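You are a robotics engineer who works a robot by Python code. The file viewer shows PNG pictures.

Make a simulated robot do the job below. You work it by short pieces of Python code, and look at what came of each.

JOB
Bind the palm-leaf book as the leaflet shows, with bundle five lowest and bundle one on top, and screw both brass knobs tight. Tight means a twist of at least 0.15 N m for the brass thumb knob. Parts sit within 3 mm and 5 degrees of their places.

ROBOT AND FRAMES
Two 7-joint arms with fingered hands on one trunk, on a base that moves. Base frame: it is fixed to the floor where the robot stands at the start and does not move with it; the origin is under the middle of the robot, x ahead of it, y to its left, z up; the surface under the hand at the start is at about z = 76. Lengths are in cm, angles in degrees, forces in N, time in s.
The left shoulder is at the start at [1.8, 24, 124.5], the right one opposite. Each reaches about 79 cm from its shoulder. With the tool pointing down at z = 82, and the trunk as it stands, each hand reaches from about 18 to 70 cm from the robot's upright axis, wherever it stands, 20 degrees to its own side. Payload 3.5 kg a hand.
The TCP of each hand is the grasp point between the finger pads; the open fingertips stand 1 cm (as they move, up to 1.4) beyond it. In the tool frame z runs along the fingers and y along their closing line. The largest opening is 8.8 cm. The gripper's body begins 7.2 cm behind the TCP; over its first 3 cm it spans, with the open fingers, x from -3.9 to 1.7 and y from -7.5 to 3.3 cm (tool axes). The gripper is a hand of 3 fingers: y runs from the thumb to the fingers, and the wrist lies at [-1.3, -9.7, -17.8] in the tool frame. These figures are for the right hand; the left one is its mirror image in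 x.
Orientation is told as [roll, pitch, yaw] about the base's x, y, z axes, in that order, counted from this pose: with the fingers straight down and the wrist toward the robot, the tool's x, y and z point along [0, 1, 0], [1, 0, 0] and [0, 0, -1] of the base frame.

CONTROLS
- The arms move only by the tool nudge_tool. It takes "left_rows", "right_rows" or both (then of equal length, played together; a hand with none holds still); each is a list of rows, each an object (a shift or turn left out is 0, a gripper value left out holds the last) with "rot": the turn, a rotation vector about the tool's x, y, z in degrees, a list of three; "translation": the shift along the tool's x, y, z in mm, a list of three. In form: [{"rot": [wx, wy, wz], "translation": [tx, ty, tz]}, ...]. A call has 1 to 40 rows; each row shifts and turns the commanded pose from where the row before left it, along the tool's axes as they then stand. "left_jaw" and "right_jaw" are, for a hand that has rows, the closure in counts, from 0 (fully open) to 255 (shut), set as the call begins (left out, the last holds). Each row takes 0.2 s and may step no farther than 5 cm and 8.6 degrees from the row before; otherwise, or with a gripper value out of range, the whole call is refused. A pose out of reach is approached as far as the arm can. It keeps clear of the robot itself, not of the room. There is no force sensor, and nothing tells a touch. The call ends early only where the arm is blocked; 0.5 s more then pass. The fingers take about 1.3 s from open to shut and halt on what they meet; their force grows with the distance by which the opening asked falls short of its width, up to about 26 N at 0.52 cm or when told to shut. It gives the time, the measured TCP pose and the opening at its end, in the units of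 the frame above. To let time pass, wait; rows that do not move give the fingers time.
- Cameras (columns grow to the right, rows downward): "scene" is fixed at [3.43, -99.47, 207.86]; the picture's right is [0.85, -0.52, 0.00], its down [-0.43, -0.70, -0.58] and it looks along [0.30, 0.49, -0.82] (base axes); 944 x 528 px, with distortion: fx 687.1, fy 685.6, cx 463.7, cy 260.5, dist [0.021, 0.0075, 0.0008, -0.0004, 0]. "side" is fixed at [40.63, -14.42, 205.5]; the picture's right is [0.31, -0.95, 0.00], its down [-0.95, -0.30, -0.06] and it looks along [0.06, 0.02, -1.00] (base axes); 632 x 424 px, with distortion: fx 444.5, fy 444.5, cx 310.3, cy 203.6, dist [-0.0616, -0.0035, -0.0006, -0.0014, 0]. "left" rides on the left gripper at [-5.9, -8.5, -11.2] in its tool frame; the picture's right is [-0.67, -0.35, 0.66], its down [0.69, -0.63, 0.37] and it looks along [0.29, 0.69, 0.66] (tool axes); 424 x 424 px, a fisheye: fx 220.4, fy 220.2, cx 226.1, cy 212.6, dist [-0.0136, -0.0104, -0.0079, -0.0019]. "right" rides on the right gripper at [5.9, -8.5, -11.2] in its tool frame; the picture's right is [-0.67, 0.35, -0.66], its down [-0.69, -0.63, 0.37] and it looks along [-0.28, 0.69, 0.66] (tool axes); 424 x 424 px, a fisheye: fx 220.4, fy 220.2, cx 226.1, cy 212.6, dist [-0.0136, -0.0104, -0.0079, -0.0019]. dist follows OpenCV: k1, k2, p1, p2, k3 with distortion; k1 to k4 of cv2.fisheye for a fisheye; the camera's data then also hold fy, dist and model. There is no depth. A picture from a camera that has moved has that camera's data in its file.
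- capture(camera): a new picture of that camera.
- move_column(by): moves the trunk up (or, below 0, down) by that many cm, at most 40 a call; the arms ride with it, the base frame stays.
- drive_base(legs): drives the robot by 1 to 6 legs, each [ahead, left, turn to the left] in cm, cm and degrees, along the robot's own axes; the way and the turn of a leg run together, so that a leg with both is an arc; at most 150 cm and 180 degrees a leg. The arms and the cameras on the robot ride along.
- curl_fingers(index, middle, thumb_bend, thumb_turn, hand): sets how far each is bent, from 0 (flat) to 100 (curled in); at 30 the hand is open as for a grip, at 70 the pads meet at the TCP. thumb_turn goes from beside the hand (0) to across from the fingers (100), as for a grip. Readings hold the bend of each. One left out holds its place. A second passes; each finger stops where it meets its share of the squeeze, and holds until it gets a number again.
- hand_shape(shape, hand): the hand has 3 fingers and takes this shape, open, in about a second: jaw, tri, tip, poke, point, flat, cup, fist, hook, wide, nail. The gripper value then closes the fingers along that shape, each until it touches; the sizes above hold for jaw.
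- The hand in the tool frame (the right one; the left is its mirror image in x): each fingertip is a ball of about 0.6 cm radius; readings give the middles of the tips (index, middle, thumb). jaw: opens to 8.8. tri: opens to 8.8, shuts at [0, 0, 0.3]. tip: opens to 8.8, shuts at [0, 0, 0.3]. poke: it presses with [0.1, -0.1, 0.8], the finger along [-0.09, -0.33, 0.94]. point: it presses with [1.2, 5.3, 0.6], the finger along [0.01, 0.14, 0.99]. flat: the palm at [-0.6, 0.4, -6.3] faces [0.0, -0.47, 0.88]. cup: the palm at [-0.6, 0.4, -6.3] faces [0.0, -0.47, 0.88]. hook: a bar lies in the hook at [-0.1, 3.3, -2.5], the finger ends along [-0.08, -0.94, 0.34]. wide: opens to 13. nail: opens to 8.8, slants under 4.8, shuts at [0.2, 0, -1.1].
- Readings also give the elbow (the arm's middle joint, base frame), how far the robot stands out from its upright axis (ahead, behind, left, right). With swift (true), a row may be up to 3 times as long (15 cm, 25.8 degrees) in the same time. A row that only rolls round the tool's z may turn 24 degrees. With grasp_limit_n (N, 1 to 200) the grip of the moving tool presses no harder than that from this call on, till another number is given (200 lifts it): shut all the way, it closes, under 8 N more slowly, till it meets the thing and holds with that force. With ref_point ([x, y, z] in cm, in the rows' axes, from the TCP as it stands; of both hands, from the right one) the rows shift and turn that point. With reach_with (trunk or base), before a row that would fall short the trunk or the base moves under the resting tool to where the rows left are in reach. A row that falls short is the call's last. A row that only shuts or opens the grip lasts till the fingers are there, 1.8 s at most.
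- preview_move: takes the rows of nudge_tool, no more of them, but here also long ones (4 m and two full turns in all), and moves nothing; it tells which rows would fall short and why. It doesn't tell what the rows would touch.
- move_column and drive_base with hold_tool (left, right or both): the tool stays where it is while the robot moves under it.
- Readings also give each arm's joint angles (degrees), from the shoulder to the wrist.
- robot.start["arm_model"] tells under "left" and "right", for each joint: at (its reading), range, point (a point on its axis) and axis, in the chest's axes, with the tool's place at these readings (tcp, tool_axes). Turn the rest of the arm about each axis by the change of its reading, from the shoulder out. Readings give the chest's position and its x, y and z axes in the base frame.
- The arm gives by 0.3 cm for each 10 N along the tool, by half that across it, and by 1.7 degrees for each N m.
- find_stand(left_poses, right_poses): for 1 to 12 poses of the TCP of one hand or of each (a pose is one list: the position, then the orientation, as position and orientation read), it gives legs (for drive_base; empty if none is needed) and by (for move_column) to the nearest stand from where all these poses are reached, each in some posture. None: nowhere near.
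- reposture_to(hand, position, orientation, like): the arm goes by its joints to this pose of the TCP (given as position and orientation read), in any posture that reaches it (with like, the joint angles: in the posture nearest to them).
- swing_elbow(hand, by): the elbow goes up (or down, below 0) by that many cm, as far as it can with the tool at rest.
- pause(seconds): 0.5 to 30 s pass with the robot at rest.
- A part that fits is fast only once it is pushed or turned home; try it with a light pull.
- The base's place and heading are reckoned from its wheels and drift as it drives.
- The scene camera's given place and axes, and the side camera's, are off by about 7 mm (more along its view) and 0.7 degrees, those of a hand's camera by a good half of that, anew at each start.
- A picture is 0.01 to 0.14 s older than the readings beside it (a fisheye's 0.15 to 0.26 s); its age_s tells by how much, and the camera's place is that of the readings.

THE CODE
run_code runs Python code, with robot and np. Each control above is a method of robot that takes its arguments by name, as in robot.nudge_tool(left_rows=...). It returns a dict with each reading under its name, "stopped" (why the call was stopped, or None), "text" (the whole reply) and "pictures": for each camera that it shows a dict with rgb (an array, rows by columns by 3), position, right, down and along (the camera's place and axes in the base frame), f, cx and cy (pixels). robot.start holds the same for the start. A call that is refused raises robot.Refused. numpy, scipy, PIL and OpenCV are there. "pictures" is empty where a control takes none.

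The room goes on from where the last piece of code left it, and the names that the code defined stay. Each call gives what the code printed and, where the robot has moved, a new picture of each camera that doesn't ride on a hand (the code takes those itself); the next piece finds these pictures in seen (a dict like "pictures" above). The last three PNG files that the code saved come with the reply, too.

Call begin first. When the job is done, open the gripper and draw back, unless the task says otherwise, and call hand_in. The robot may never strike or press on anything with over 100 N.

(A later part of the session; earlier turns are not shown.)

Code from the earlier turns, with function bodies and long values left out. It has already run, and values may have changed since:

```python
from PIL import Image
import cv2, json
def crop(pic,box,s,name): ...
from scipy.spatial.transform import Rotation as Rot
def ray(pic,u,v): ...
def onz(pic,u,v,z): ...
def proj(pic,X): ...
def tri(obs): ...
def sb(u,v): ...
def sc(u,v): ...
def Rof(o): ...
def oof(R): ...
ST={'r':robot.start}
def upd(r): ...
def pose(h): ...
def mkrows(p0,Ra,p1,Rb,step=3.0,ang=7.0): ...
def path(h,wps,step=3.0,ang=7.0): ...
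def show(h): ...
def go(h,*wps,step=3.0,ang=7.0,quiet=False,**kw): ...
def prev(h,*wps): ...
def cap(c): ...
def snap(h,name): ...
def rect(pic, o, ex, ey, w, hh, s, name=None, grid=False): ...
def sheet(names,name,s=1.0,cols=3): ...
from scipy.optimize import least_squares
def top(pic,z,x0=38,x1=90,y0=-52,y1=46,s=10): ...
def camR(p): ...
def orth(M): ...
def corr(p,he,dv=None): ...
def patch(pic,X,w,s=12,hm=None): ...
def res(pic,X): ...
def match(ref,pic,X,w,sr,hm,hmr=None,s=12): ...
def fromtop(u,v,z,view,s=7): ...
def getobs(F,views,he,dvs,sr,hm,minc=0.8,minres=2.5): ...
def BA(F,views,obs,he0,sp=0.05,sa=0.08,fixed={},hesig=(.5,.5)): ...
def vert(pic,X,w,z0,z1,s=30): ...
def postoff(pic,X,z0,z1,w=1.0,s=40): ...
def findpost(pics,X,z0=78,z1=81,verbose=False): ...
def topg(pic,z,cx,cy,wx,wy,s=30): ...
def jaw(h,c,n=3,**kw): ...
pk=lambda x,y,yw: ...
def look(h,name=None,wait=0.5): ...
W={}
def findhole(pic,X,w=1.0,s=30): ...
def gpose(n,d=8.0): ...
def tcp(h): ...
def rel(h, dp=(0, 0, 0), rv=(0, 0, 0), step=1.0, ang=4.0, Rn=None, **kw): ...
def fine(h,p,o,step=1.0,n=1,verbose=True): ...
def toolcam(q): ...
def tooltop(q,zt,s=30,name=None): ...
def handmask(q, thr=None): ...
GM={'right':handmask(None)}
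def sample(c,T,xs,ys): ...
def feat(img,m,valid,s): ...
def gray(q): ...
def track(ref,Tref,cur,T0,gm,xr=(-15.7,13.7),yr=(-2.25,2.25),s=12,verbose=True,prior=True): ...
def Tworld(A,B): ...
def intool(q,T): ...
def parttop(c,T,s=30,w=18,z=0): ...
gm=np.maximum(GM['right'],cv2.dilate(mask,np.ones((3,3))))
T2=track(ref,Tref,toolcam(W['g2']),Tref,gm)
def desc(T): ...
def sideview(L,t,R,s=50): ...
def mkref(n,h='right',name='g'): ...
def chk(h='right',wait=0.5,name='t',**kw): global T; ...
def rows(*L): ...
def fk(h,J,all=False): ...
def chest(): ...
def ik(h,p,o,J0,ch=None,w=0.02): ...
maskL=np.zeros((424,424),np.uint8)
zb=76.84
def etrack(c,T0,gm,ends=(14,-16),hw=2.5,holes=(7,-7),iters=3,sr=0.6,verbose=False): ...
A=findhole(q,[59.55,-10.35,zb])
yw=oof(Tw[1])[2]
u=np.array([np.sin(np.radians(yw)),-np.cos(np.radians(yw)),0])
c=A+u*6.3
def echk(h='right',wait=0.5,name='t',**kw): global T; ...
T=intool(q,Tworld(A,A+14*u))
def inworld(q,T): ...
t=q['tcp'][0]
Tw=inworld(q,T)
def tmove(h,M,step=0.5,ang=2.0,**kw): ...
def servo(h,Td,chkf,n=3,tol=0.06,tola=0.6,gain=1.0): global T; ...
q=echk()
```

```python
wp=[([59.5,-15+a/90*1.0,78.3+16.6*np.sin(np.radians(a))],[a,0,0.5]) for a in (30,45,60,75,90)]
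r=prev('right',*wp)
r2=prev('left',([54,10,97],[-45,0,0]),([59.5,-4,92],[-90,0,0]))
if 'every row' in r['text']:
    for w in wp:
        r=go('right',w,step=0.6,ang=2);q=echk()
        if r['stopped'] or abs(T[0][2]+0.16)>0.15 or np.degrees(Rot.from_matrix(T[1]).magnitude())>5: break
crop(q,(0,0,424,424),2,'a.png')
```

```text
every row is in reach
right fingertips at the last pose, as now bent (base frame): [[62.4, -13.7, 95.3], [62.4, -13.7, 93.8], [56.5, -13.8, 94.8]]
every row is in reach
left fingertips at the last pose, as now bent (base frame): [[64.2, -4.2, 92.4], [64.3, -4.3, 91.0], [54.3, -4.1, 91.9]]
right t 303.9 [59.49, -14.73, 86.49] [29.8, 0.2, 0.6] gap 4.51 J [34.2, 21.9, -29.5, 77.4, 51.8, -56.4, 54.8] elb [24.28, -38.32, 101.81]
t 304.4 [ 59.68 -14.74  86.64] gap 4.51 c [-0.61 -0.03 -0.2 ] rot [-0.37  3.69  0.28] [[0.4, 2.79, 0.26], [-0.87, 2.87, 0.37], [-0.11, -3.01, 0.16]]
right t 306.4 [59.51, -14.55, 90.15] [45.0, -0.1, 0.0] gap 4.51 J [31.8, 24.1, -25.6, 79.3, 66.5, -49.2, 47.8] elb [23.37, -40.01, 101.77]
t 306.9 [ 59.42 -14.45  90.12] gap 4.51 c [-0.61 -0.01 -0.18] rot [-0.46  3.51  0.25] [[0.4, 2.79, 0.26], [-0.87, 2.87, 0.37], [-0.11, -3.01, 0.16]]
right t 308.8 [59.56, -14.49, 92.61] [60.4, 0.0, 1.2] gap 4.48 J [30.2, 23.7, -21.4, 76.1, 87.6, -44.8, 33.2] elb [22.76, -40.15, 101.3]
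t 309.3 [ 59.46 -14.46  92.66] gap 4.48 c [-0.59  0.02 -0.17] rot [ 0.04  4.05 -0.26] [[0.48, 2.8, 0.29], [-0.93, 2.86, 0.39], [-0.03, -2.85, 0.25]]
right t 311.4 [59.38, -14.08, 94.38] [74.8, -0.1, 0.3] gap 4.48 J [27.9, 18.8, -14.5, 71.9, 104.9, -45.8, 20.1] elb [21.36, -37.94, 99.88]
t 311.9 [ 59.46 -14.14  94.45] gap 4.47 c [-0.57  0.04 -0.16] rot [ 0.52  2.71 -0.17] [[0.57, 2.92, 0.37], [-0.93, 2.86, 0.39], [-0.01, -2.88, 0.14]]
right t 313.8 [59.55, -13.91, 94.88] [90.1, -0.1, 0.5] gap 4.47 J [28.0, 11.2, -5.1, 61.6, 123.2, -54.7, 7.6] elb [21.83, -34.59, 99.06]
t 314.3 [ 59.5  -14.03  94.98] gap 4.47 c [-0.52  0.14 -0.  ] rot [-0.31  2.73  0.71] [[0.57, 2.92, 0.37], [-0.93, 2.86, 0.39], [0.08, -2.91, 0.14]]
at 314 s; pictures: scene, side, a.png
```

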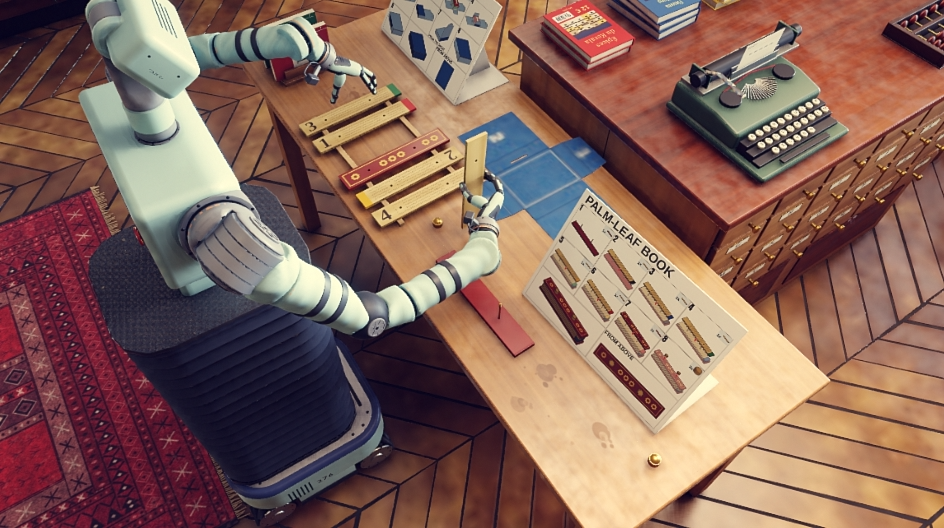

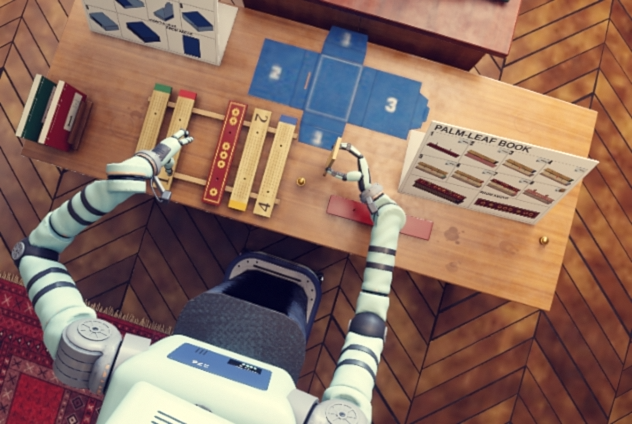

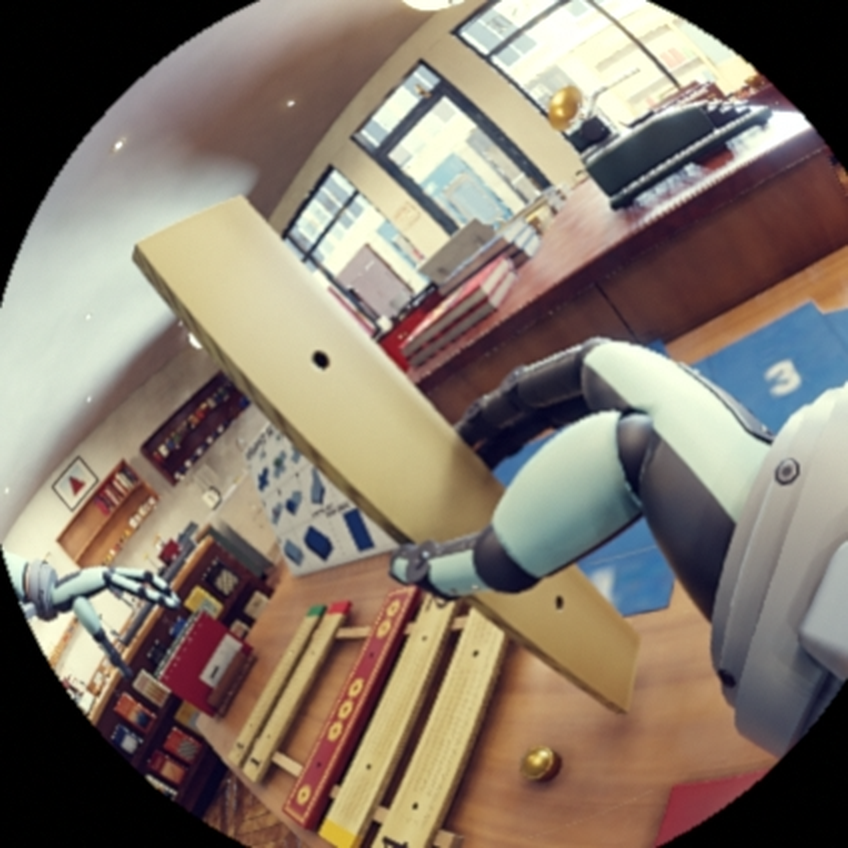

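```python
Tr=T
jaw('left',70,n=4)
go('left',([54,10,97],[-45,0,0]),([59.5,-4,91.8],[-90,0,0]),([59.5,-8.5,91.8],[-90,0,0]),step=2,ang=6)
Mx=np.float32([[-1,0,452.2],[0,1,0]])
gl=cv2.warpAffine(gm,Mx,(424,424),flags=cv2.INTER_NEAREST,borderValue=255);gl[:,:30]=np.where(np.arange(424)[:,None]>190,255,gl[:,:30]);
gl=cv2.dilate(gl,np.ones((9,9)));gl=np.maximum(gl,maskL);GM['left']=gl
def track(ref,Tref,cur,T0,gmr,gmc=None,xr=(-15.7,13.7),yr=(-2.25,2.25),s=12,verbose=True,excl=None):
    gmc=gmr if gmc is None else gmc
    xs,ys=np.meshgrid(np.arange(xr[0],xr[1],1/s),np.arange(yr[0],yr[1],1/s))
    mr=sample(ref,Tref,xs,ys);m0=sample(cur,T0,xs,ys)
    valid=(cv2.remap(gmr,mr[...,0],mr[...,1],cv2.INTER_NEAREST,borderValue=255)==0)&(cv2.remap(gmc,m0[...,0],m0[...,1],cv2.INTER_NEAREST,borderValue=255)==0)
    if excl is not None: valid&=~excl(xs,ys)
    A=feat(gray(ref),mr,valid,s);G=gray(cur)
    def TT(x): return (T0[0]+x[:3],Rot.from_rotvec(np.radians(x[3:])).as_matrix()@T0[1])
    def f(x): return (feat(G,sample(cur,TT(x),xs,ys),valid,s)-A)[valid]/0.03
    def jac(x): return np.stack([(f(x+d)-f(x-d))/(2*d.sum()) for d in np.diag([.02,.02,.02,.3,.1,.1])],1)
    sol=least_squares(f,np.zeros(6),jac=jac,loss='soft_l1',max_nfev=40,x_scale=[.1,.1,.1,2,.5,.5])
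    ST['rms']=float(np.sqrt(np.mean(sol.fun**2)))
    if verbose:print('track d',sol.x,'rms',ST['rms'],'sig',A[valid].std()/0.03)
    return TT(sol.x)
qr=look('right','hr');Tr=etrack(toolcam(qr),Tr,gm,verbose=True);desc(Tr)
Tb=inworld(qr,Tr);Fl=np.diag([1,-1,-1.]);Tf=(Tb[0]+0.8*Tb[1][:,2],Tb[1]@Fl)
ql=look('left','hl');Tl0=intool(ql,Tf);desc(Tl0)
ref5=(toolcam(W['g2']),T2)
Tl=track(*ref5,toolcam(ql),Tl0,gm,gl);desc(Tl)
Tl2=etrack(toolcam(ql),Tl,gl,verbose=True);desc(Tl2)
Image.fromarray(np.vstack([parttop(toolcam(qr),Tr),parttop(toolcam(ql),Tl0),parttop(toolcam(ql),Tl)])).save('b.png')
im=np.asarray(ql['rgb']).copy();im[gl>0]=(im[gl>0]*0.7).astype(np.uint8);Image.fromarray(im).resize((848,848)).save('a.png')
```

```text
jaw 70 gap 6.36 [[-0.48, 3.78, 0.4], [0.86, 3.81, 0.26], [0.0, -3.92, 0.18]] [41.0, 41.0, 42.0, 99.0]
left t 321.6 [59.27, -8.37, 91.76] [-89.8, 0.2, -0.1] gap 6.35 J [30.8, -0.5, -4.5, 52.6, 118.3, -48.5, -3.7] elb [22.48, 15.29, 99.29]
etrack n 108 med 0.01951694455927053 bias -0.0002956282914244622
centre [-0.53  0.03 -0.15] rot [0.16 1.55 0.91] holes [ 6.46  0.14 -0.34] [-7.53 -0.09  0.04]
centre [-2.75  0.49  4.97] rot [  2.04   1.54 179.43] holes [-9.74  0.56  5.13] [4.25 0.42 4.81]
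track d [ 0.11 -0.25  0.06 -0.81  0.26  0.07] rms 2.332824945449829 sig 4.9580097
centre [-2.63  0.25  5.03] rot [  2.45   2.82 179.47] holes [-9.63  0.31  5.22] [4.36 0.18 4.84]
etrack n 122 med 0.030154566623578082 bias -0.0027007381007593365
centre [-2.68  0.2   5.05] rot [  2.06   3.46 179.51] holes [-9.68  0.26  5.21] [4.31 0.15 4.89]
at 323 s; pictures: scene, side, b.png, a.png
```

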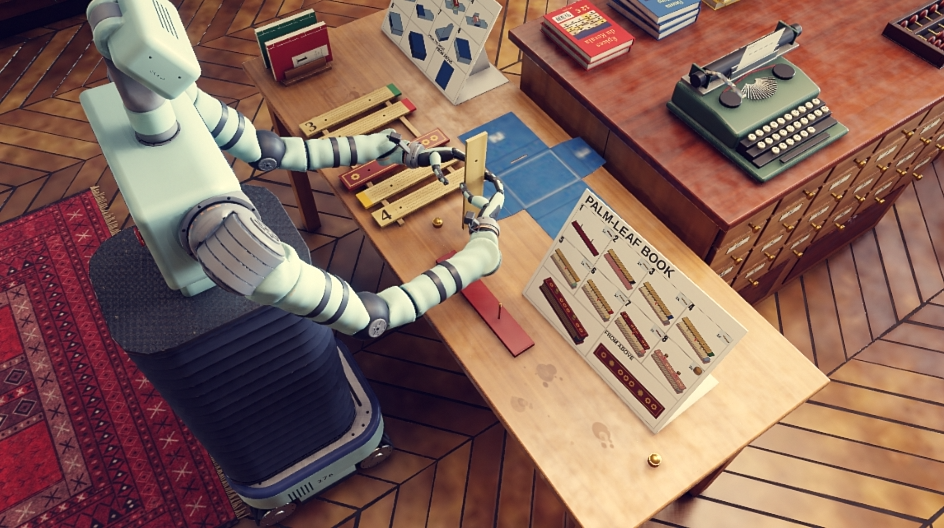

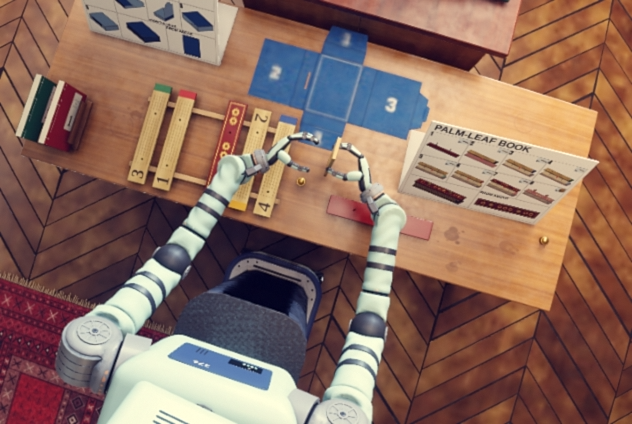

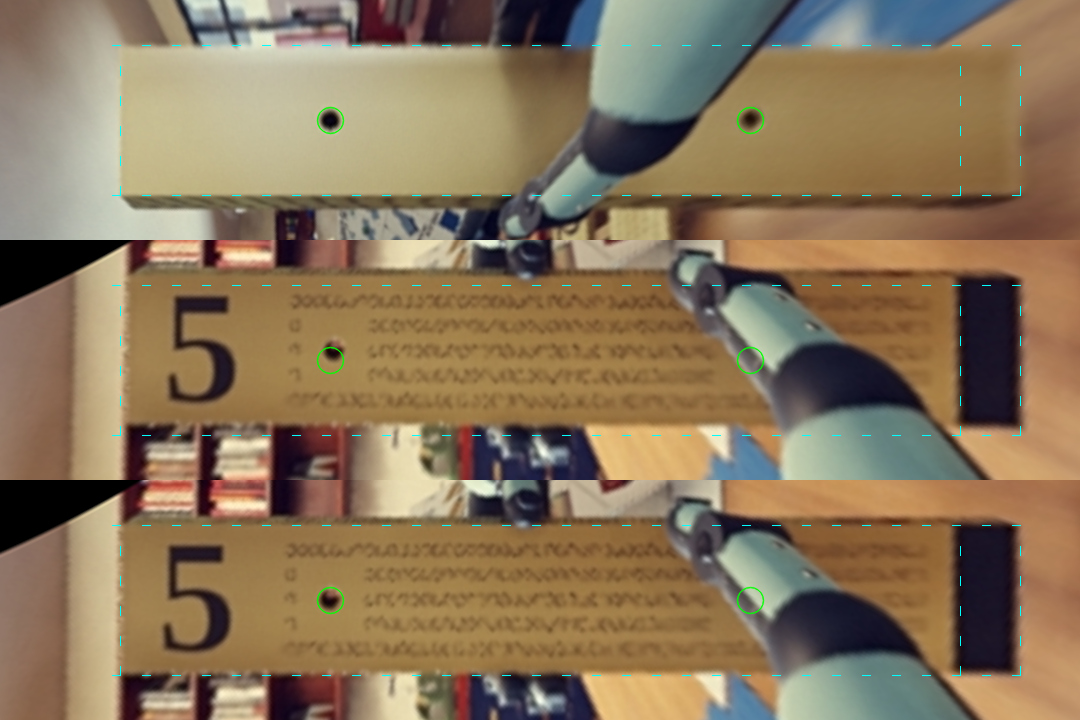

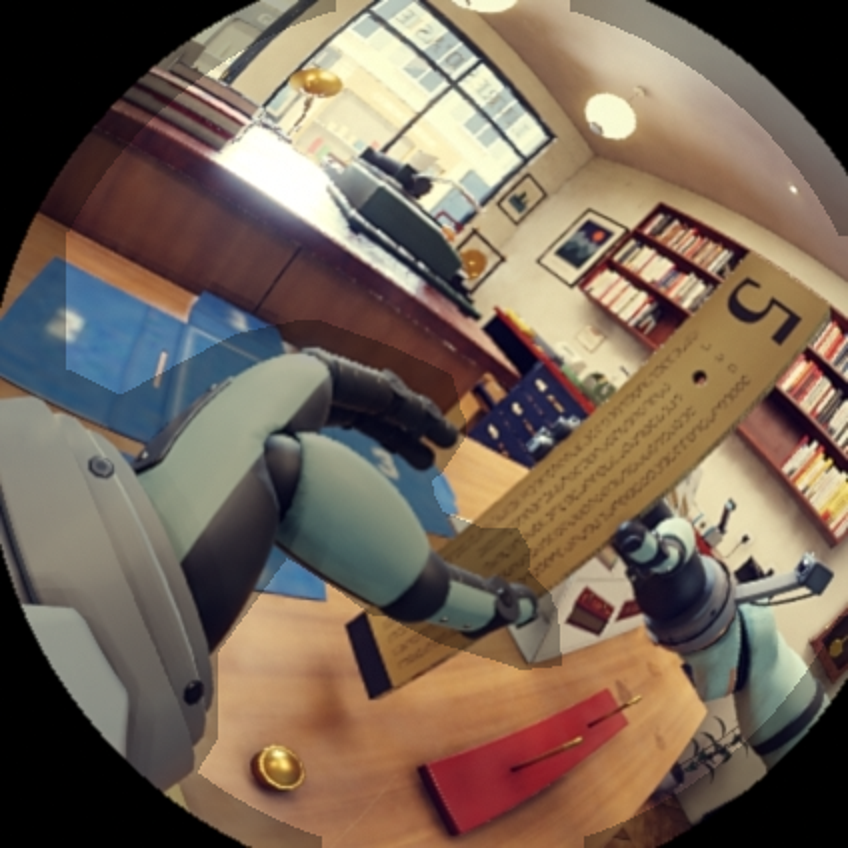

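```python
Rz180=np.diag([-1,-1,1.])
CUR={'ref':ref5,'gmr':gm,'Rn':Rz180,'kw':{}}
def pchk(h='right',wait=0.5,name='t'):
    global T
    q=look(h,name,wait=wait);T=track(*CUR['ref'],toolcam(q),T,CUR['gmr'],GM[h],verbose=False,**CUR['kw'])
    r=ST['r'];print('t',r['time_s'],q['tcp'][0],'gap',r[h+'_finger_gap'],'c',T[0],'rot',np.degrees(Rot.from_matrix(T[1]@CUR['Rn'].T).as_rotvec()),'rms %.1f'%ST['rms']);return q
T=Tl
servo('left',(np.array([-2.7,-0.03,2.0]),Rz180),pchk,n=2,gain=0.8)
servo('left',(np.array([-2.7,-0.03,0.2]),Rz180),pchk,n=1,gain=0.8)
servo('left',(np.array([-2.7,-0.03,-0.17]),Rz180),pchk,n=3,gain=0.7)
crop(W['t'],(60,60,424,424),2.7,'a.png')
qr=look('right','hr');Tr=etrack(toolcam(qr),Tr,gm,verbose=True);desc(Tr);crop(qr,(40,60,380,400),3,'b.png')
print(intool(W['t'],(inworld(qr,Tr)[0]+0.8*inworld(qr,Tr)[1][:,2],np.eye(3)))[0])
```

```text
t 324.7 [ 59.58 -11.33  91.67] gap 6.35 c [-2.7 -0.1  2. ] rot [0.46 2.08 0.31] rms 2.3
t 325.6 [ 59.6  -11.29  91.79] gap 6.35 c [-2.61 -0.06  1.99] rot [ 0.51 -0.15  0.31] rms 2.3
t 327.3 [ 59.64 -13.08  91.69] gap 6.35 c [-2.61 -0.02  0.19] rot [ 0.08  0.13 -0.02] rms 2.3
t 328.4 [ 59.61 -13.57  91.38] gap 6.35 c [-2.82 -0.12 -0.17] rot [-0.32 -0.33 -0.97] rms 2.2
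t 329.4 [ 59.72 -13.51  91.51] gap 6.35 c [-2.68 -0.09 -0.18] rot [-0.04 -1.05  0.95] rms 2.2
t 330.4 [ 59.52 -13.49  91.62] gap 6.35 c [-2.69  0.05 -0.22] rot [ 0.66 -0.09 -0.5 ] rms 2.1
etrack n 108 med 0.014135243065519276 bias 0.0014944890914874432
centre [-0.74  0.   -0.11] rot [-0.24  3.1   0.11] holes [ 6.25  0.01 -0.49] [-7.73 -0.01  0.27]
[-2.67  0.1  -0.21]
at 331 s; pictures: scene, side, a.png, b.png
```

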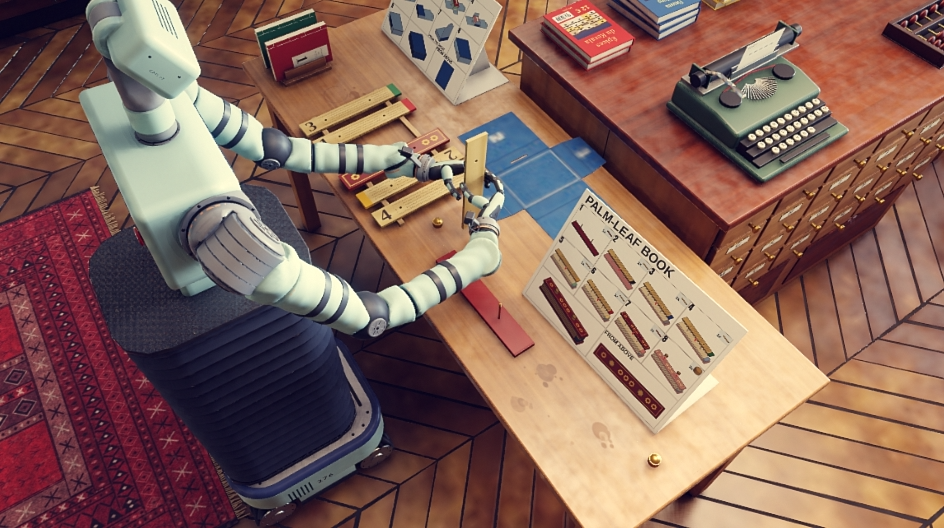

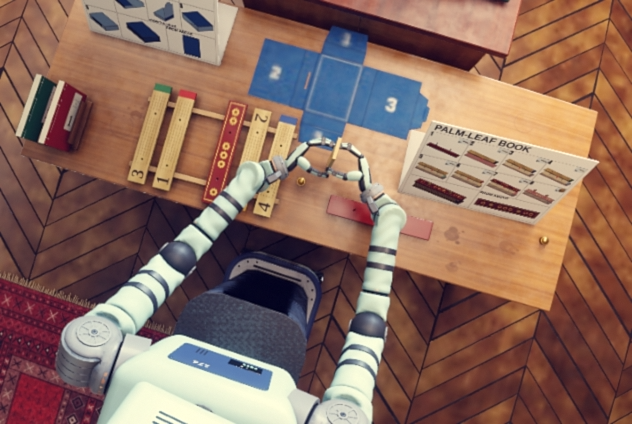

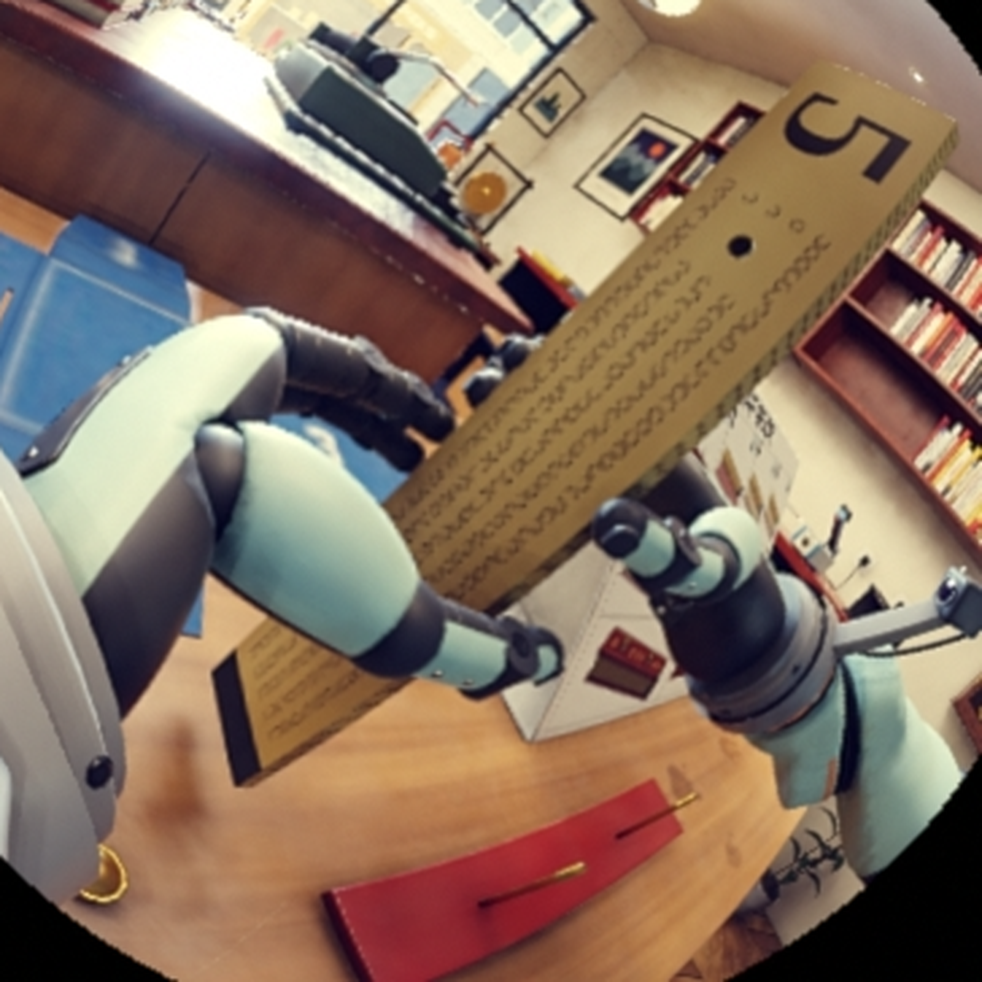

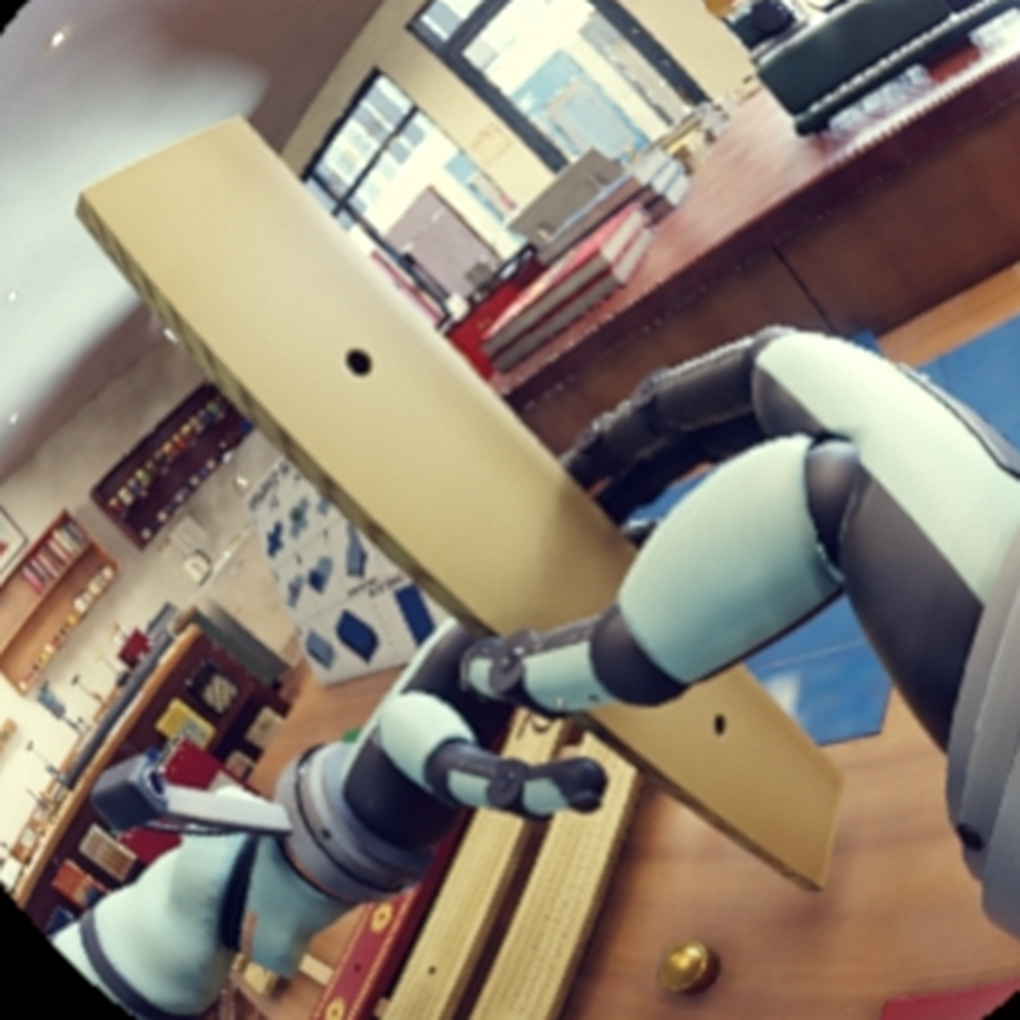

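```python
jaw('left',255,n=8,grasp_limit_n=7);pchk('left')
if 4.3<ST['r']['left_finger_gap']<4.9 and abs(T[0][2]+0.2)<0.2:
    jaw('right',60,n=3);pchk('left')
    rel('right',[-1,-6,1],step=1.5);q=pchk('left')
crop(W['t'],(60,60,424,424),2.7,'a.png')
```

```text
jaw 255 gap 4.55 [[-0.54, 3.03, 0.26], [0.99, 3.08, 0.33], [0.0, -2.92, 0.17]] [49.0, 49.0, 50.0, 100.0]
t 334.0 [ 59.53 -13.49  91.61] gap 4.55 c [-2.69  0.03 -0.22] rot [ 0.42  0.19 -0.6 ] rms 2.0
jaw 60 gap 7.0 [[0.51, 3.92, 0.35], [-0.84, 3.98, 0.47], [0.03, -3.97, 0.27]] [40.0, 39.0, 38.0, 99.0]
t 336.7 [ 59.52 -13.48  91.61] gap 4.55 c [-2.67  0.03 -0.3 ] rot [-0.01 -1.33 -0.93] rms 2.2
t 338.6 [ 59.52 -13.51  91.61] gap 4.55 c [-2.67  0.03 -0.3 ] rot [-0.04 -1.35 -0.93] rms 2.2
at 339 s; pictures: scene, side, a.png
```

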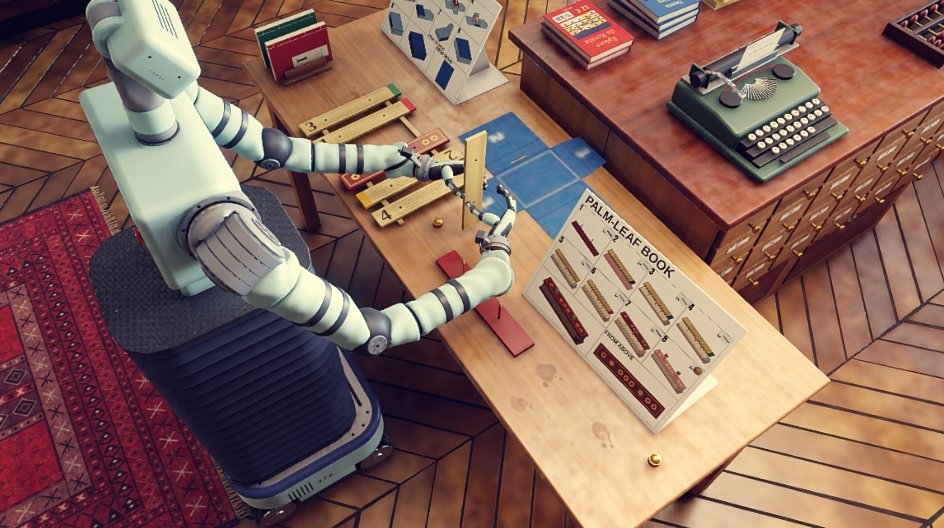

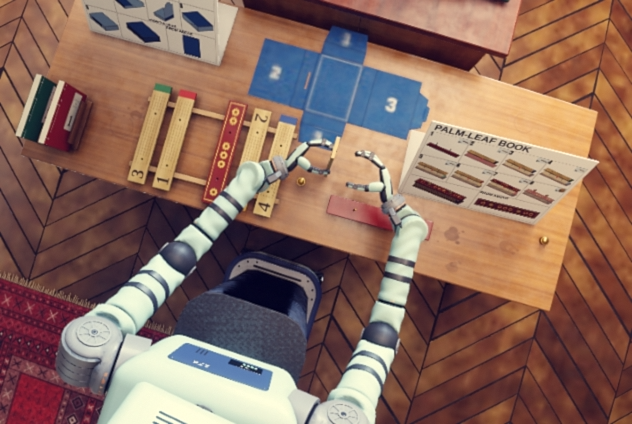

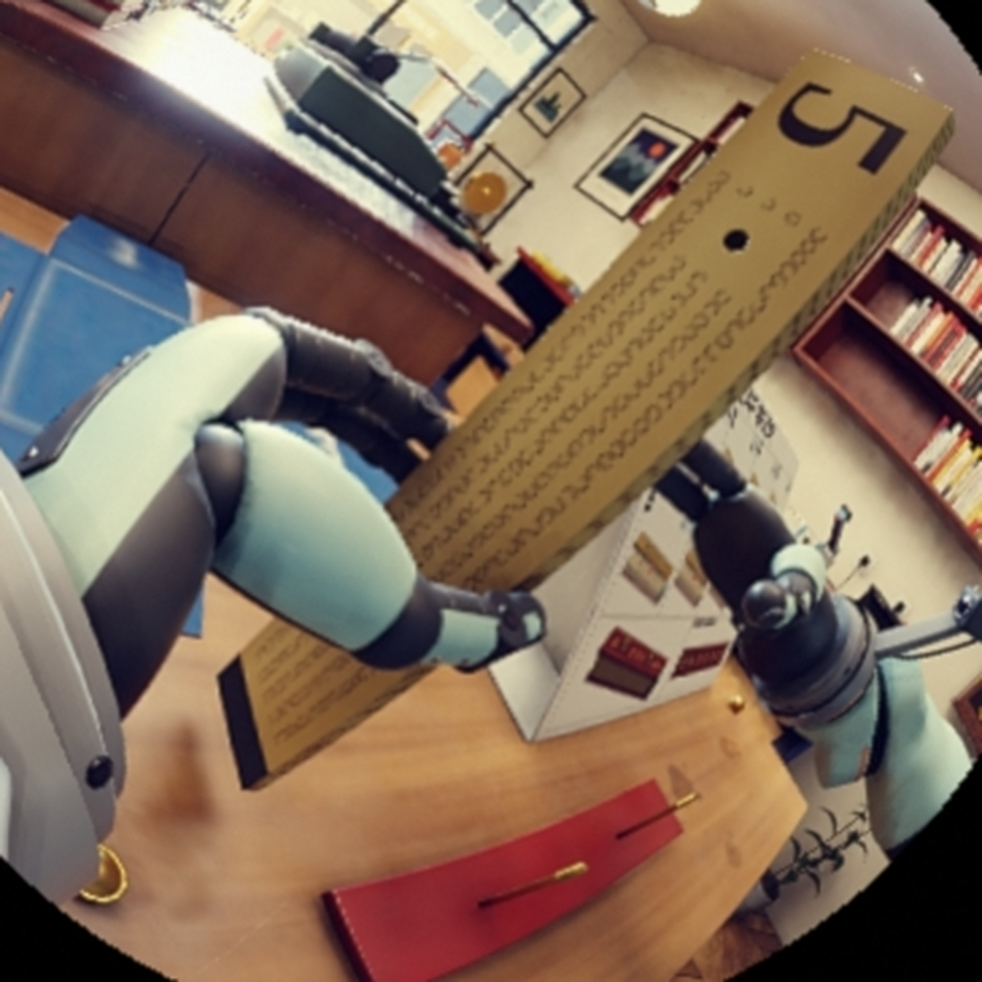

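```python
go('right',([50,-26,102],[70,0,0]),([44,-45,106],[0,0,0]),step=3,ang=8)
wp=[([59.5,-13.5,93],[-75,0,0]),([59,-12,92],[-55,0,0]),([58,-9,89],[-30,0,0]),([57,-4,84],[0,0,0]),([56,5,83],[0,0,-30]),([56,15,83],[0,0,-60]),([56.1,24.5,82],[0,0,-86.7])]
r=prev('left',*wp,([56.1,24.5,77.8],[0,0,-86.7]))
if 'every row' in r['text']:
    for w in wp:
        r=go('left',w,step=1.0,ang=3);q=pchk('left')
        if r['stopped'] or abs(T[0][2]+0.22)>0.2 or np.degrees(Rot.from_matrix(T[1]@Rz180).magnitude())>7: break
    crop(q,(0,0,424,424),2,'a.png')
```

```text
right t 341.8 [43.91, -45.19, 106.06] [0.4, 0.1, -0.2] gap 7.0 J [4.4, 88.0, -1.4, 124.2, 85.4, -72.6, 61.6] elb [8.82, -60.47, 123.84]
left hand would fall short: row 14 (row 14: the arm is stretched; short by 1.9 cm and 0.0 degrees; the last pose is in reach with the trunk moved by -10.0 cm; with reach_with the robot looks for a place from which the rows are in reach)
left fingertips at the last pose, as now bent (base frame): [[55.9, 21.7, 77.5], [57.3, 21.8, 77.5], [56.1, 27.5, 77.6]]
at 342 s; pictures: scene, side
```

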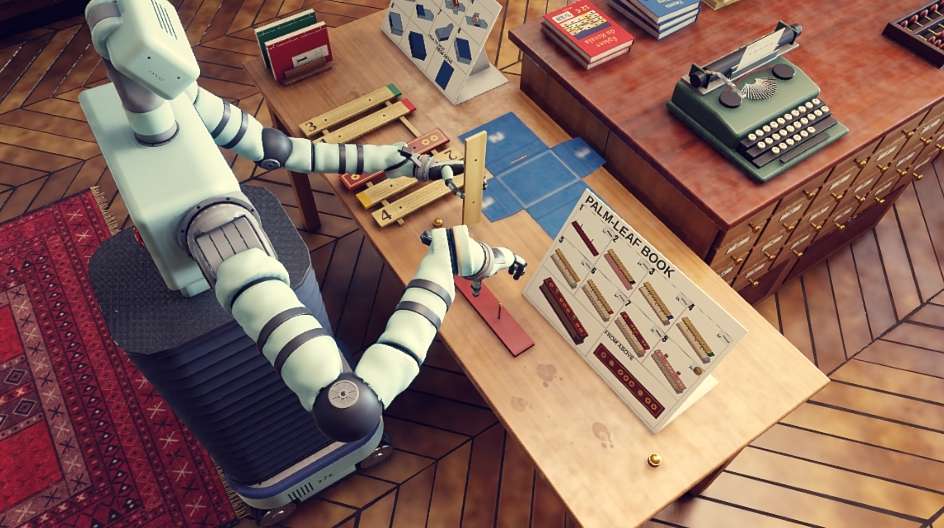

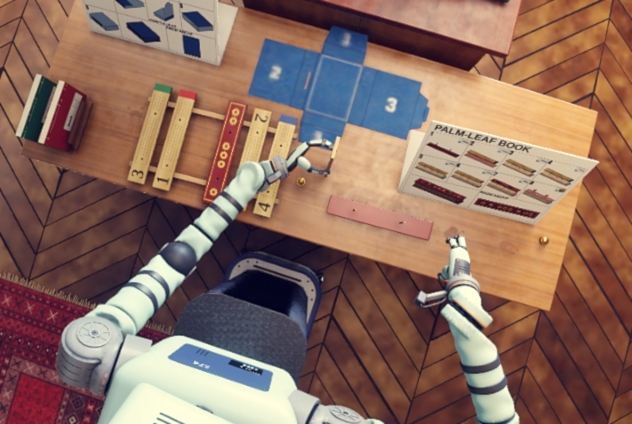

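```python
wp[-1]=([56.1,24.5,82.5],[0,0,-86.7])
for i,w in enumerate(wp):
    r=go('left',w,step=1.0,ang=3);q=pchk('left')
    if r['stopped'] or abs(T[0][2]+0.22)>0.2 or np.degrees(Rot.from_matrix(T[1]@Rz180).magnitude())>7: break
    if i==4:
        r=upd(robot.move_column(by=-5,hold_tool='left'));show('left');pchk('left')
crop(q,(0,0,424,424),2,'a.png')
```

```text
left t 343.4 [59.55, -13.38, 92.94] [-74.6, 0.0, -0.1] gap 4.53 J [40.1, 14.3, -41.8, 63.1, 106.9, -16.3, 15.2] elb [26.39, 20.61, 102.37]
t 343.9 [ 59.59 -13.45  93.05] gap 4.53 c [-2.69  0.04 -0.25] rot [ 0.06 -0.55 -0.98] rms 2.3
left t 345.5 [59.07, -11.91, 92.1] [-55.2, -0.1, 0.4] gap 4.53 J [41.6, 18.3, -43.8, 74.1, 52.0, -31.7, 70.5] elb [27.45, 22.36, 103.48]
t 346.0 [ 59.12 -12.06  91.97] gap 4.53 c [-2.72  0.03 -0.19] rot [ 0.24  0.63 -1.1 ] rms 2.6
left t 348.3 [57.97, -9.13, 88.94] [-29.7, -0.1, 0.0] gap 4.53 J [43.5, 17.7, -45.5, 78.6, 41.1, -58.6, 81.0] elb [27.97, 21.8, 104.02]
t 348.8 [57.92 -9.07 88.9 ] gap 4.53 c [-2.72  0.02 -0.11] rot [ 0.67  1.92 -0.9 ] rms 2.7
left t 351.3 [56.9, -3.93, 84.0] [-0.3, 0.1, -0.1] gap 4.53 J [46.6, 15.2, -53.0, 74.4, 35.2, -81.6, 84.8] elb [29.27, 20.19, 104.34]
t 351.8 [56.93 -3.86 83.96] gap 4.53 c [-2.82  0.08  0.07] rot [ 0.48  4.97 -2.21] rms 1.8
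at 352 s; pictures: scene, side, a.png
```

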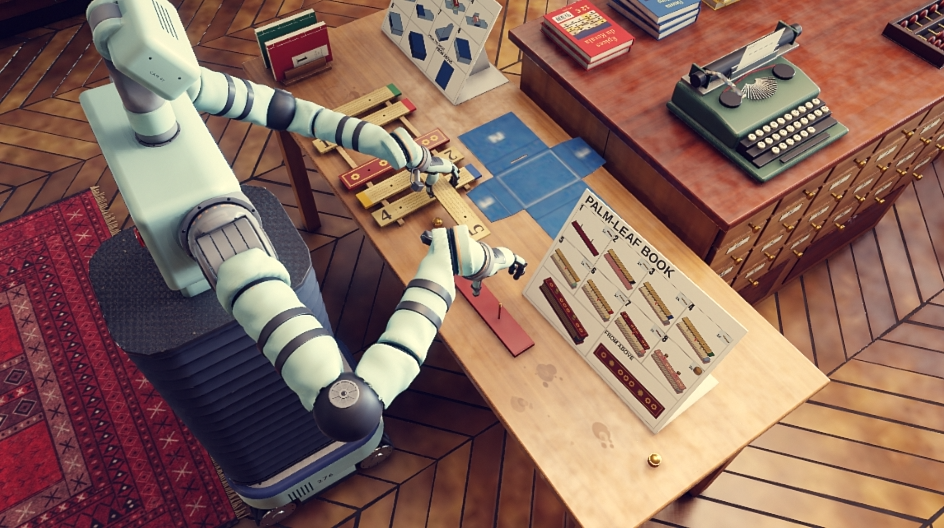

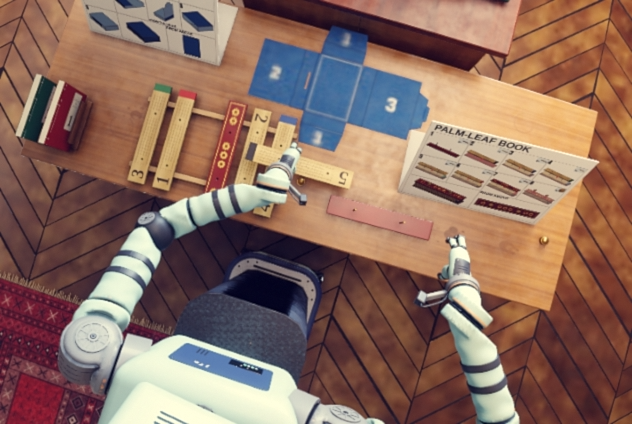

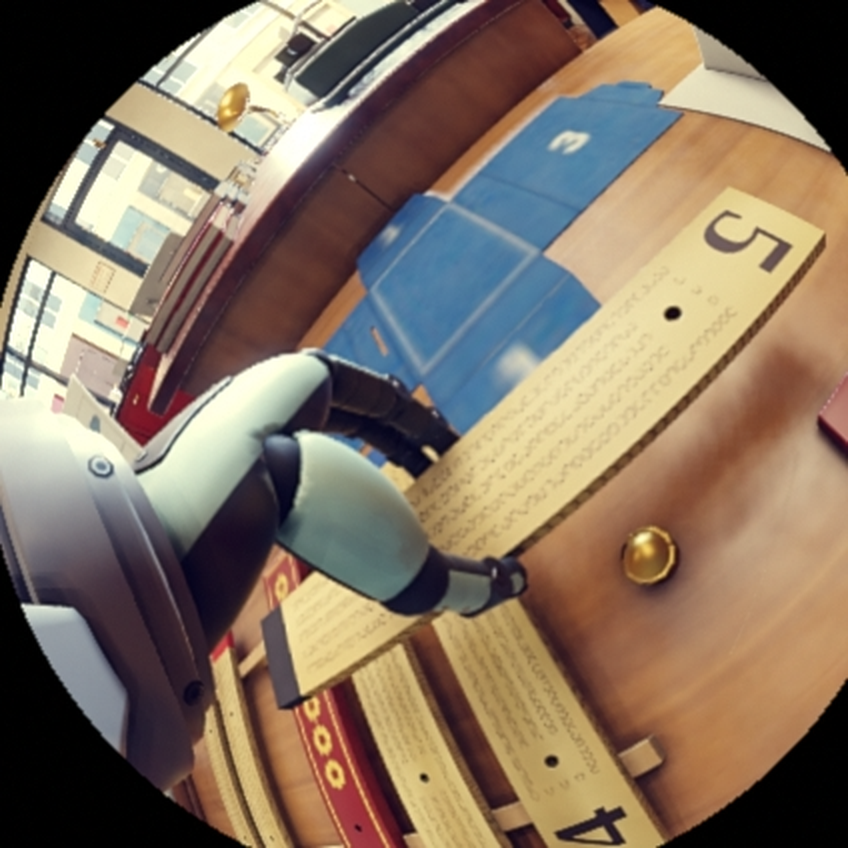

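```python
def depth(T): return float(T[0][2]-T[0][0]*T[1][2,0]/T[1][0,0])
def okgrip(T,Rn,amax=9): return -0.42<depth(T)<0.08 and np.degrees(Rot.from_matrix(T[1]@Rn.T).magnitude())<amax
def ori(yaw,ry=0): return Rof([0,0,yaw])@Rot.from_rotvec([0,np.radians(ry),0]).as_matrix()
for i,w in enumerate([([56,3,82],ori(-25,-4)),([56,12,82],ori(-55,-4)),([56.1,20,82],ori(-78,-4)),([56.2,24.5,81],ori(-86,-4))]):
    r=go('left',w,step=1.0,ang=3);q=pchk('left');print(depth(T))
    if r['stopped'] or not okgrip(T,Rz180): break
    if i==1:
        r=upd(robot.move_column(by=-5,hold_tool='left'));show('left');pchk('left')
crop(q,(0,0,424,424),2,'a.png');Tw=inworld(q,T);print(Tw[0],oof(Tw[1]))
Image.fromarray(topg(q,78.0,54,24,17,12,25)).save('b.png')
```

```text
left t 353.9 [56.01, 2.85, 82.19] [-3.9, -0.1, -25.3] gap 4.54 J [45.3, 33.3, -58.8, 79.5, 51.8, -52.2, 47.3] elb [28.11, 28.91, 106.98]
t 354.4 [56.14  3.06 82.11] gap 4.54 c [-2.77  0.03  0.08] rot [ 0.62  5.21 -1.17] rms 1.4
-0.16877539844724473
left t 356.9 [56.09, 12.04, 81.82] [-4.3, -0.1, -55.1] gap 4.54 J [47.1, 42.6, -58.9, 66.6, 105.1, -48.0, -26.7] elb [28.05, 32.97, 109.71]
t 357.4 [56.04 12.18 81.75] gap 4.54 c [-2.75  0.02  0.11] rot [ 0.6   5.77 -1.15] rms 1.4
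-0.16408627056574276
left t 358.9 [56.02, 12.21, 81.84] [-3.9, -0.2, -55.0] gap 4.57 J [51.4, 51.6, -60.3, 80.4, 102.6, -48.6, -15.2] elb [28.79, 35.98, 107.74]
t 359.4 [56.17 12.21 81.64] gap 4.57 c [-2.75  0.03  0.15] rot [ 1.18  6.06 -1.06] rms 1.4
left t 361.5 [56.05, 19.88, 81.86] [-4.0, -0.2, -78.2] gap 4.57 J [51.0, 49.8, -51.5, 61.2, 129.5, -76.3, -51.4] elb [29.33, 35.73, 107.66]
t 362.0 [56.03 19.95 81.94] gap 4.57 c [-2.74  0.03  0.21] rot [ 1.14  6.82 -1.  ] rms 1.7
-0.12372521317350083
left t 363.5 [56.2, 24.63, 81.21] [-4.0, -0.3, -85.8] gap 4.57 J [52.8, 47.2, -49.1, 46.7, 136.0, -89.6, -63.4] elb [30.19, 34.49, 107.57]
t 364.0 [56.03 24.59 81.17] gap 4.57 c [-2.74  0.03  0.23] rot [ 1.13  7.38 -0.98] rms 1.6
-0.125374542534936
[53.29 24.36 81.14] [-3.31 -1.04 95.23]
at 364 s; pictures: scene, side, a.png, b.png
```

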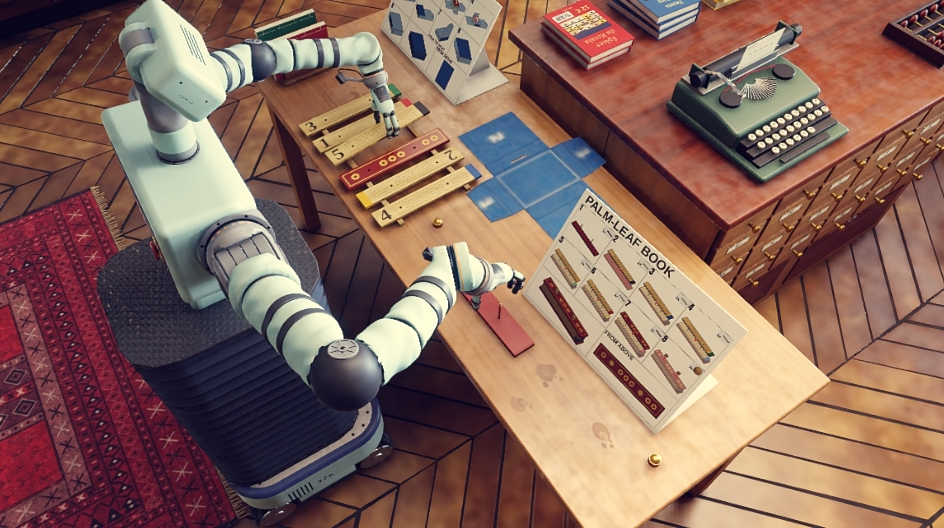

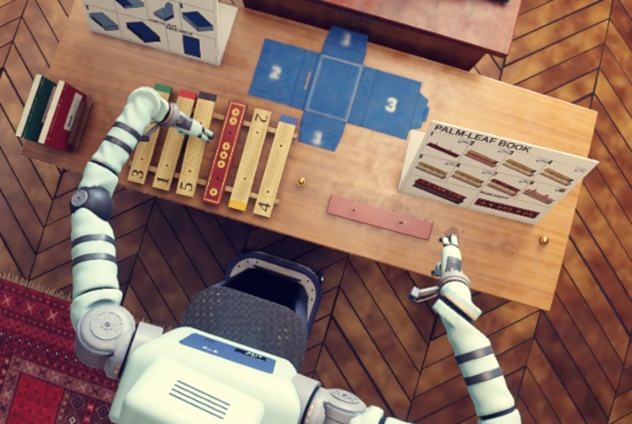

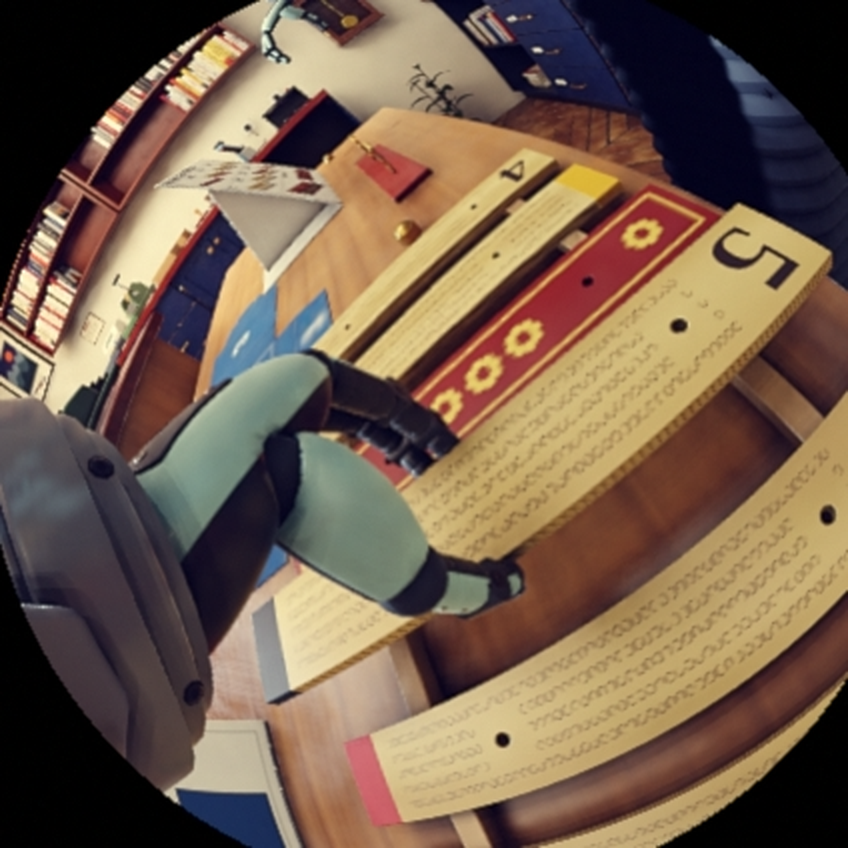

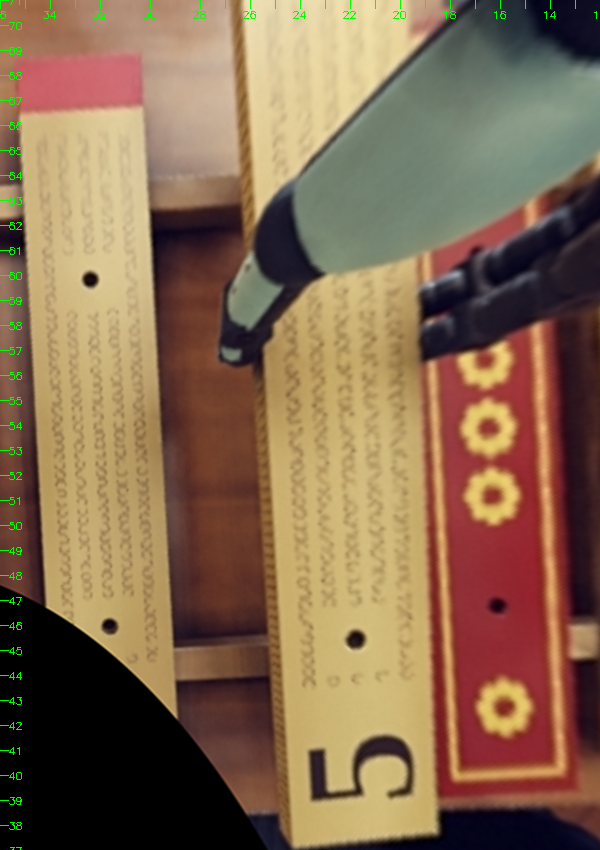

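```python
rel('left',[0.1,-0.05,-1.5],[0,0,-1.9],step=0.5)
t,R=tcp('left');rel('left',[0,0,77.9-t[2]],step=0.3);q=pchk('left');Tw=inworld(q,T);print(Tw[0],oof(Tw[1]))
jaw('left',85,n=4);q=pchk('left');Tw=inworld(q,T);print(Tw[0],oof(Tw[1]))
rel('left',[0,0,5],step=1.2)
go('left',([54,22,92],[0,0,-60]))
q=look('left','t');Image.fromarray(topg(q,78.0,54,20,17,24,22)).save('b.png')
```

```text
t 367.2 [56.39 24.69 77.88] gap 4.53 c [-2.76  0.03  0.08] rot [ 0.48  5.06 -1.29] rms 1.5
[53.63 24.56 78.  ] [-0.93 -0.73 93.47]
jaw 85 gap 5.92 [[-0.57, 3.53, 0.22], [0.96, 3.51, 0.35], [-0.06, -3.58, 0.31]] [43.0, 43.0, 43.0, 99.0]
t 369.5 [56.38 24.69 77.9 ] gap 5.92 c [-2.71  0.    0.3 ] rot [-0.27  4.11 -1.06] rms 1.5
[53.66 24.59 77.8 ] [ 0.04  0.02 93.26]
left t 372.4 [54.02, 22.03, 92.03] [0.1, -0.5, -60.4] gap 5.92 J [49.1, 70.9, -50.0, 92.1, 119.0, -60.0, -24.1] elb [23.9, 42.82, 113.98]
at 373 s; pictures: scene, side, b.png
```

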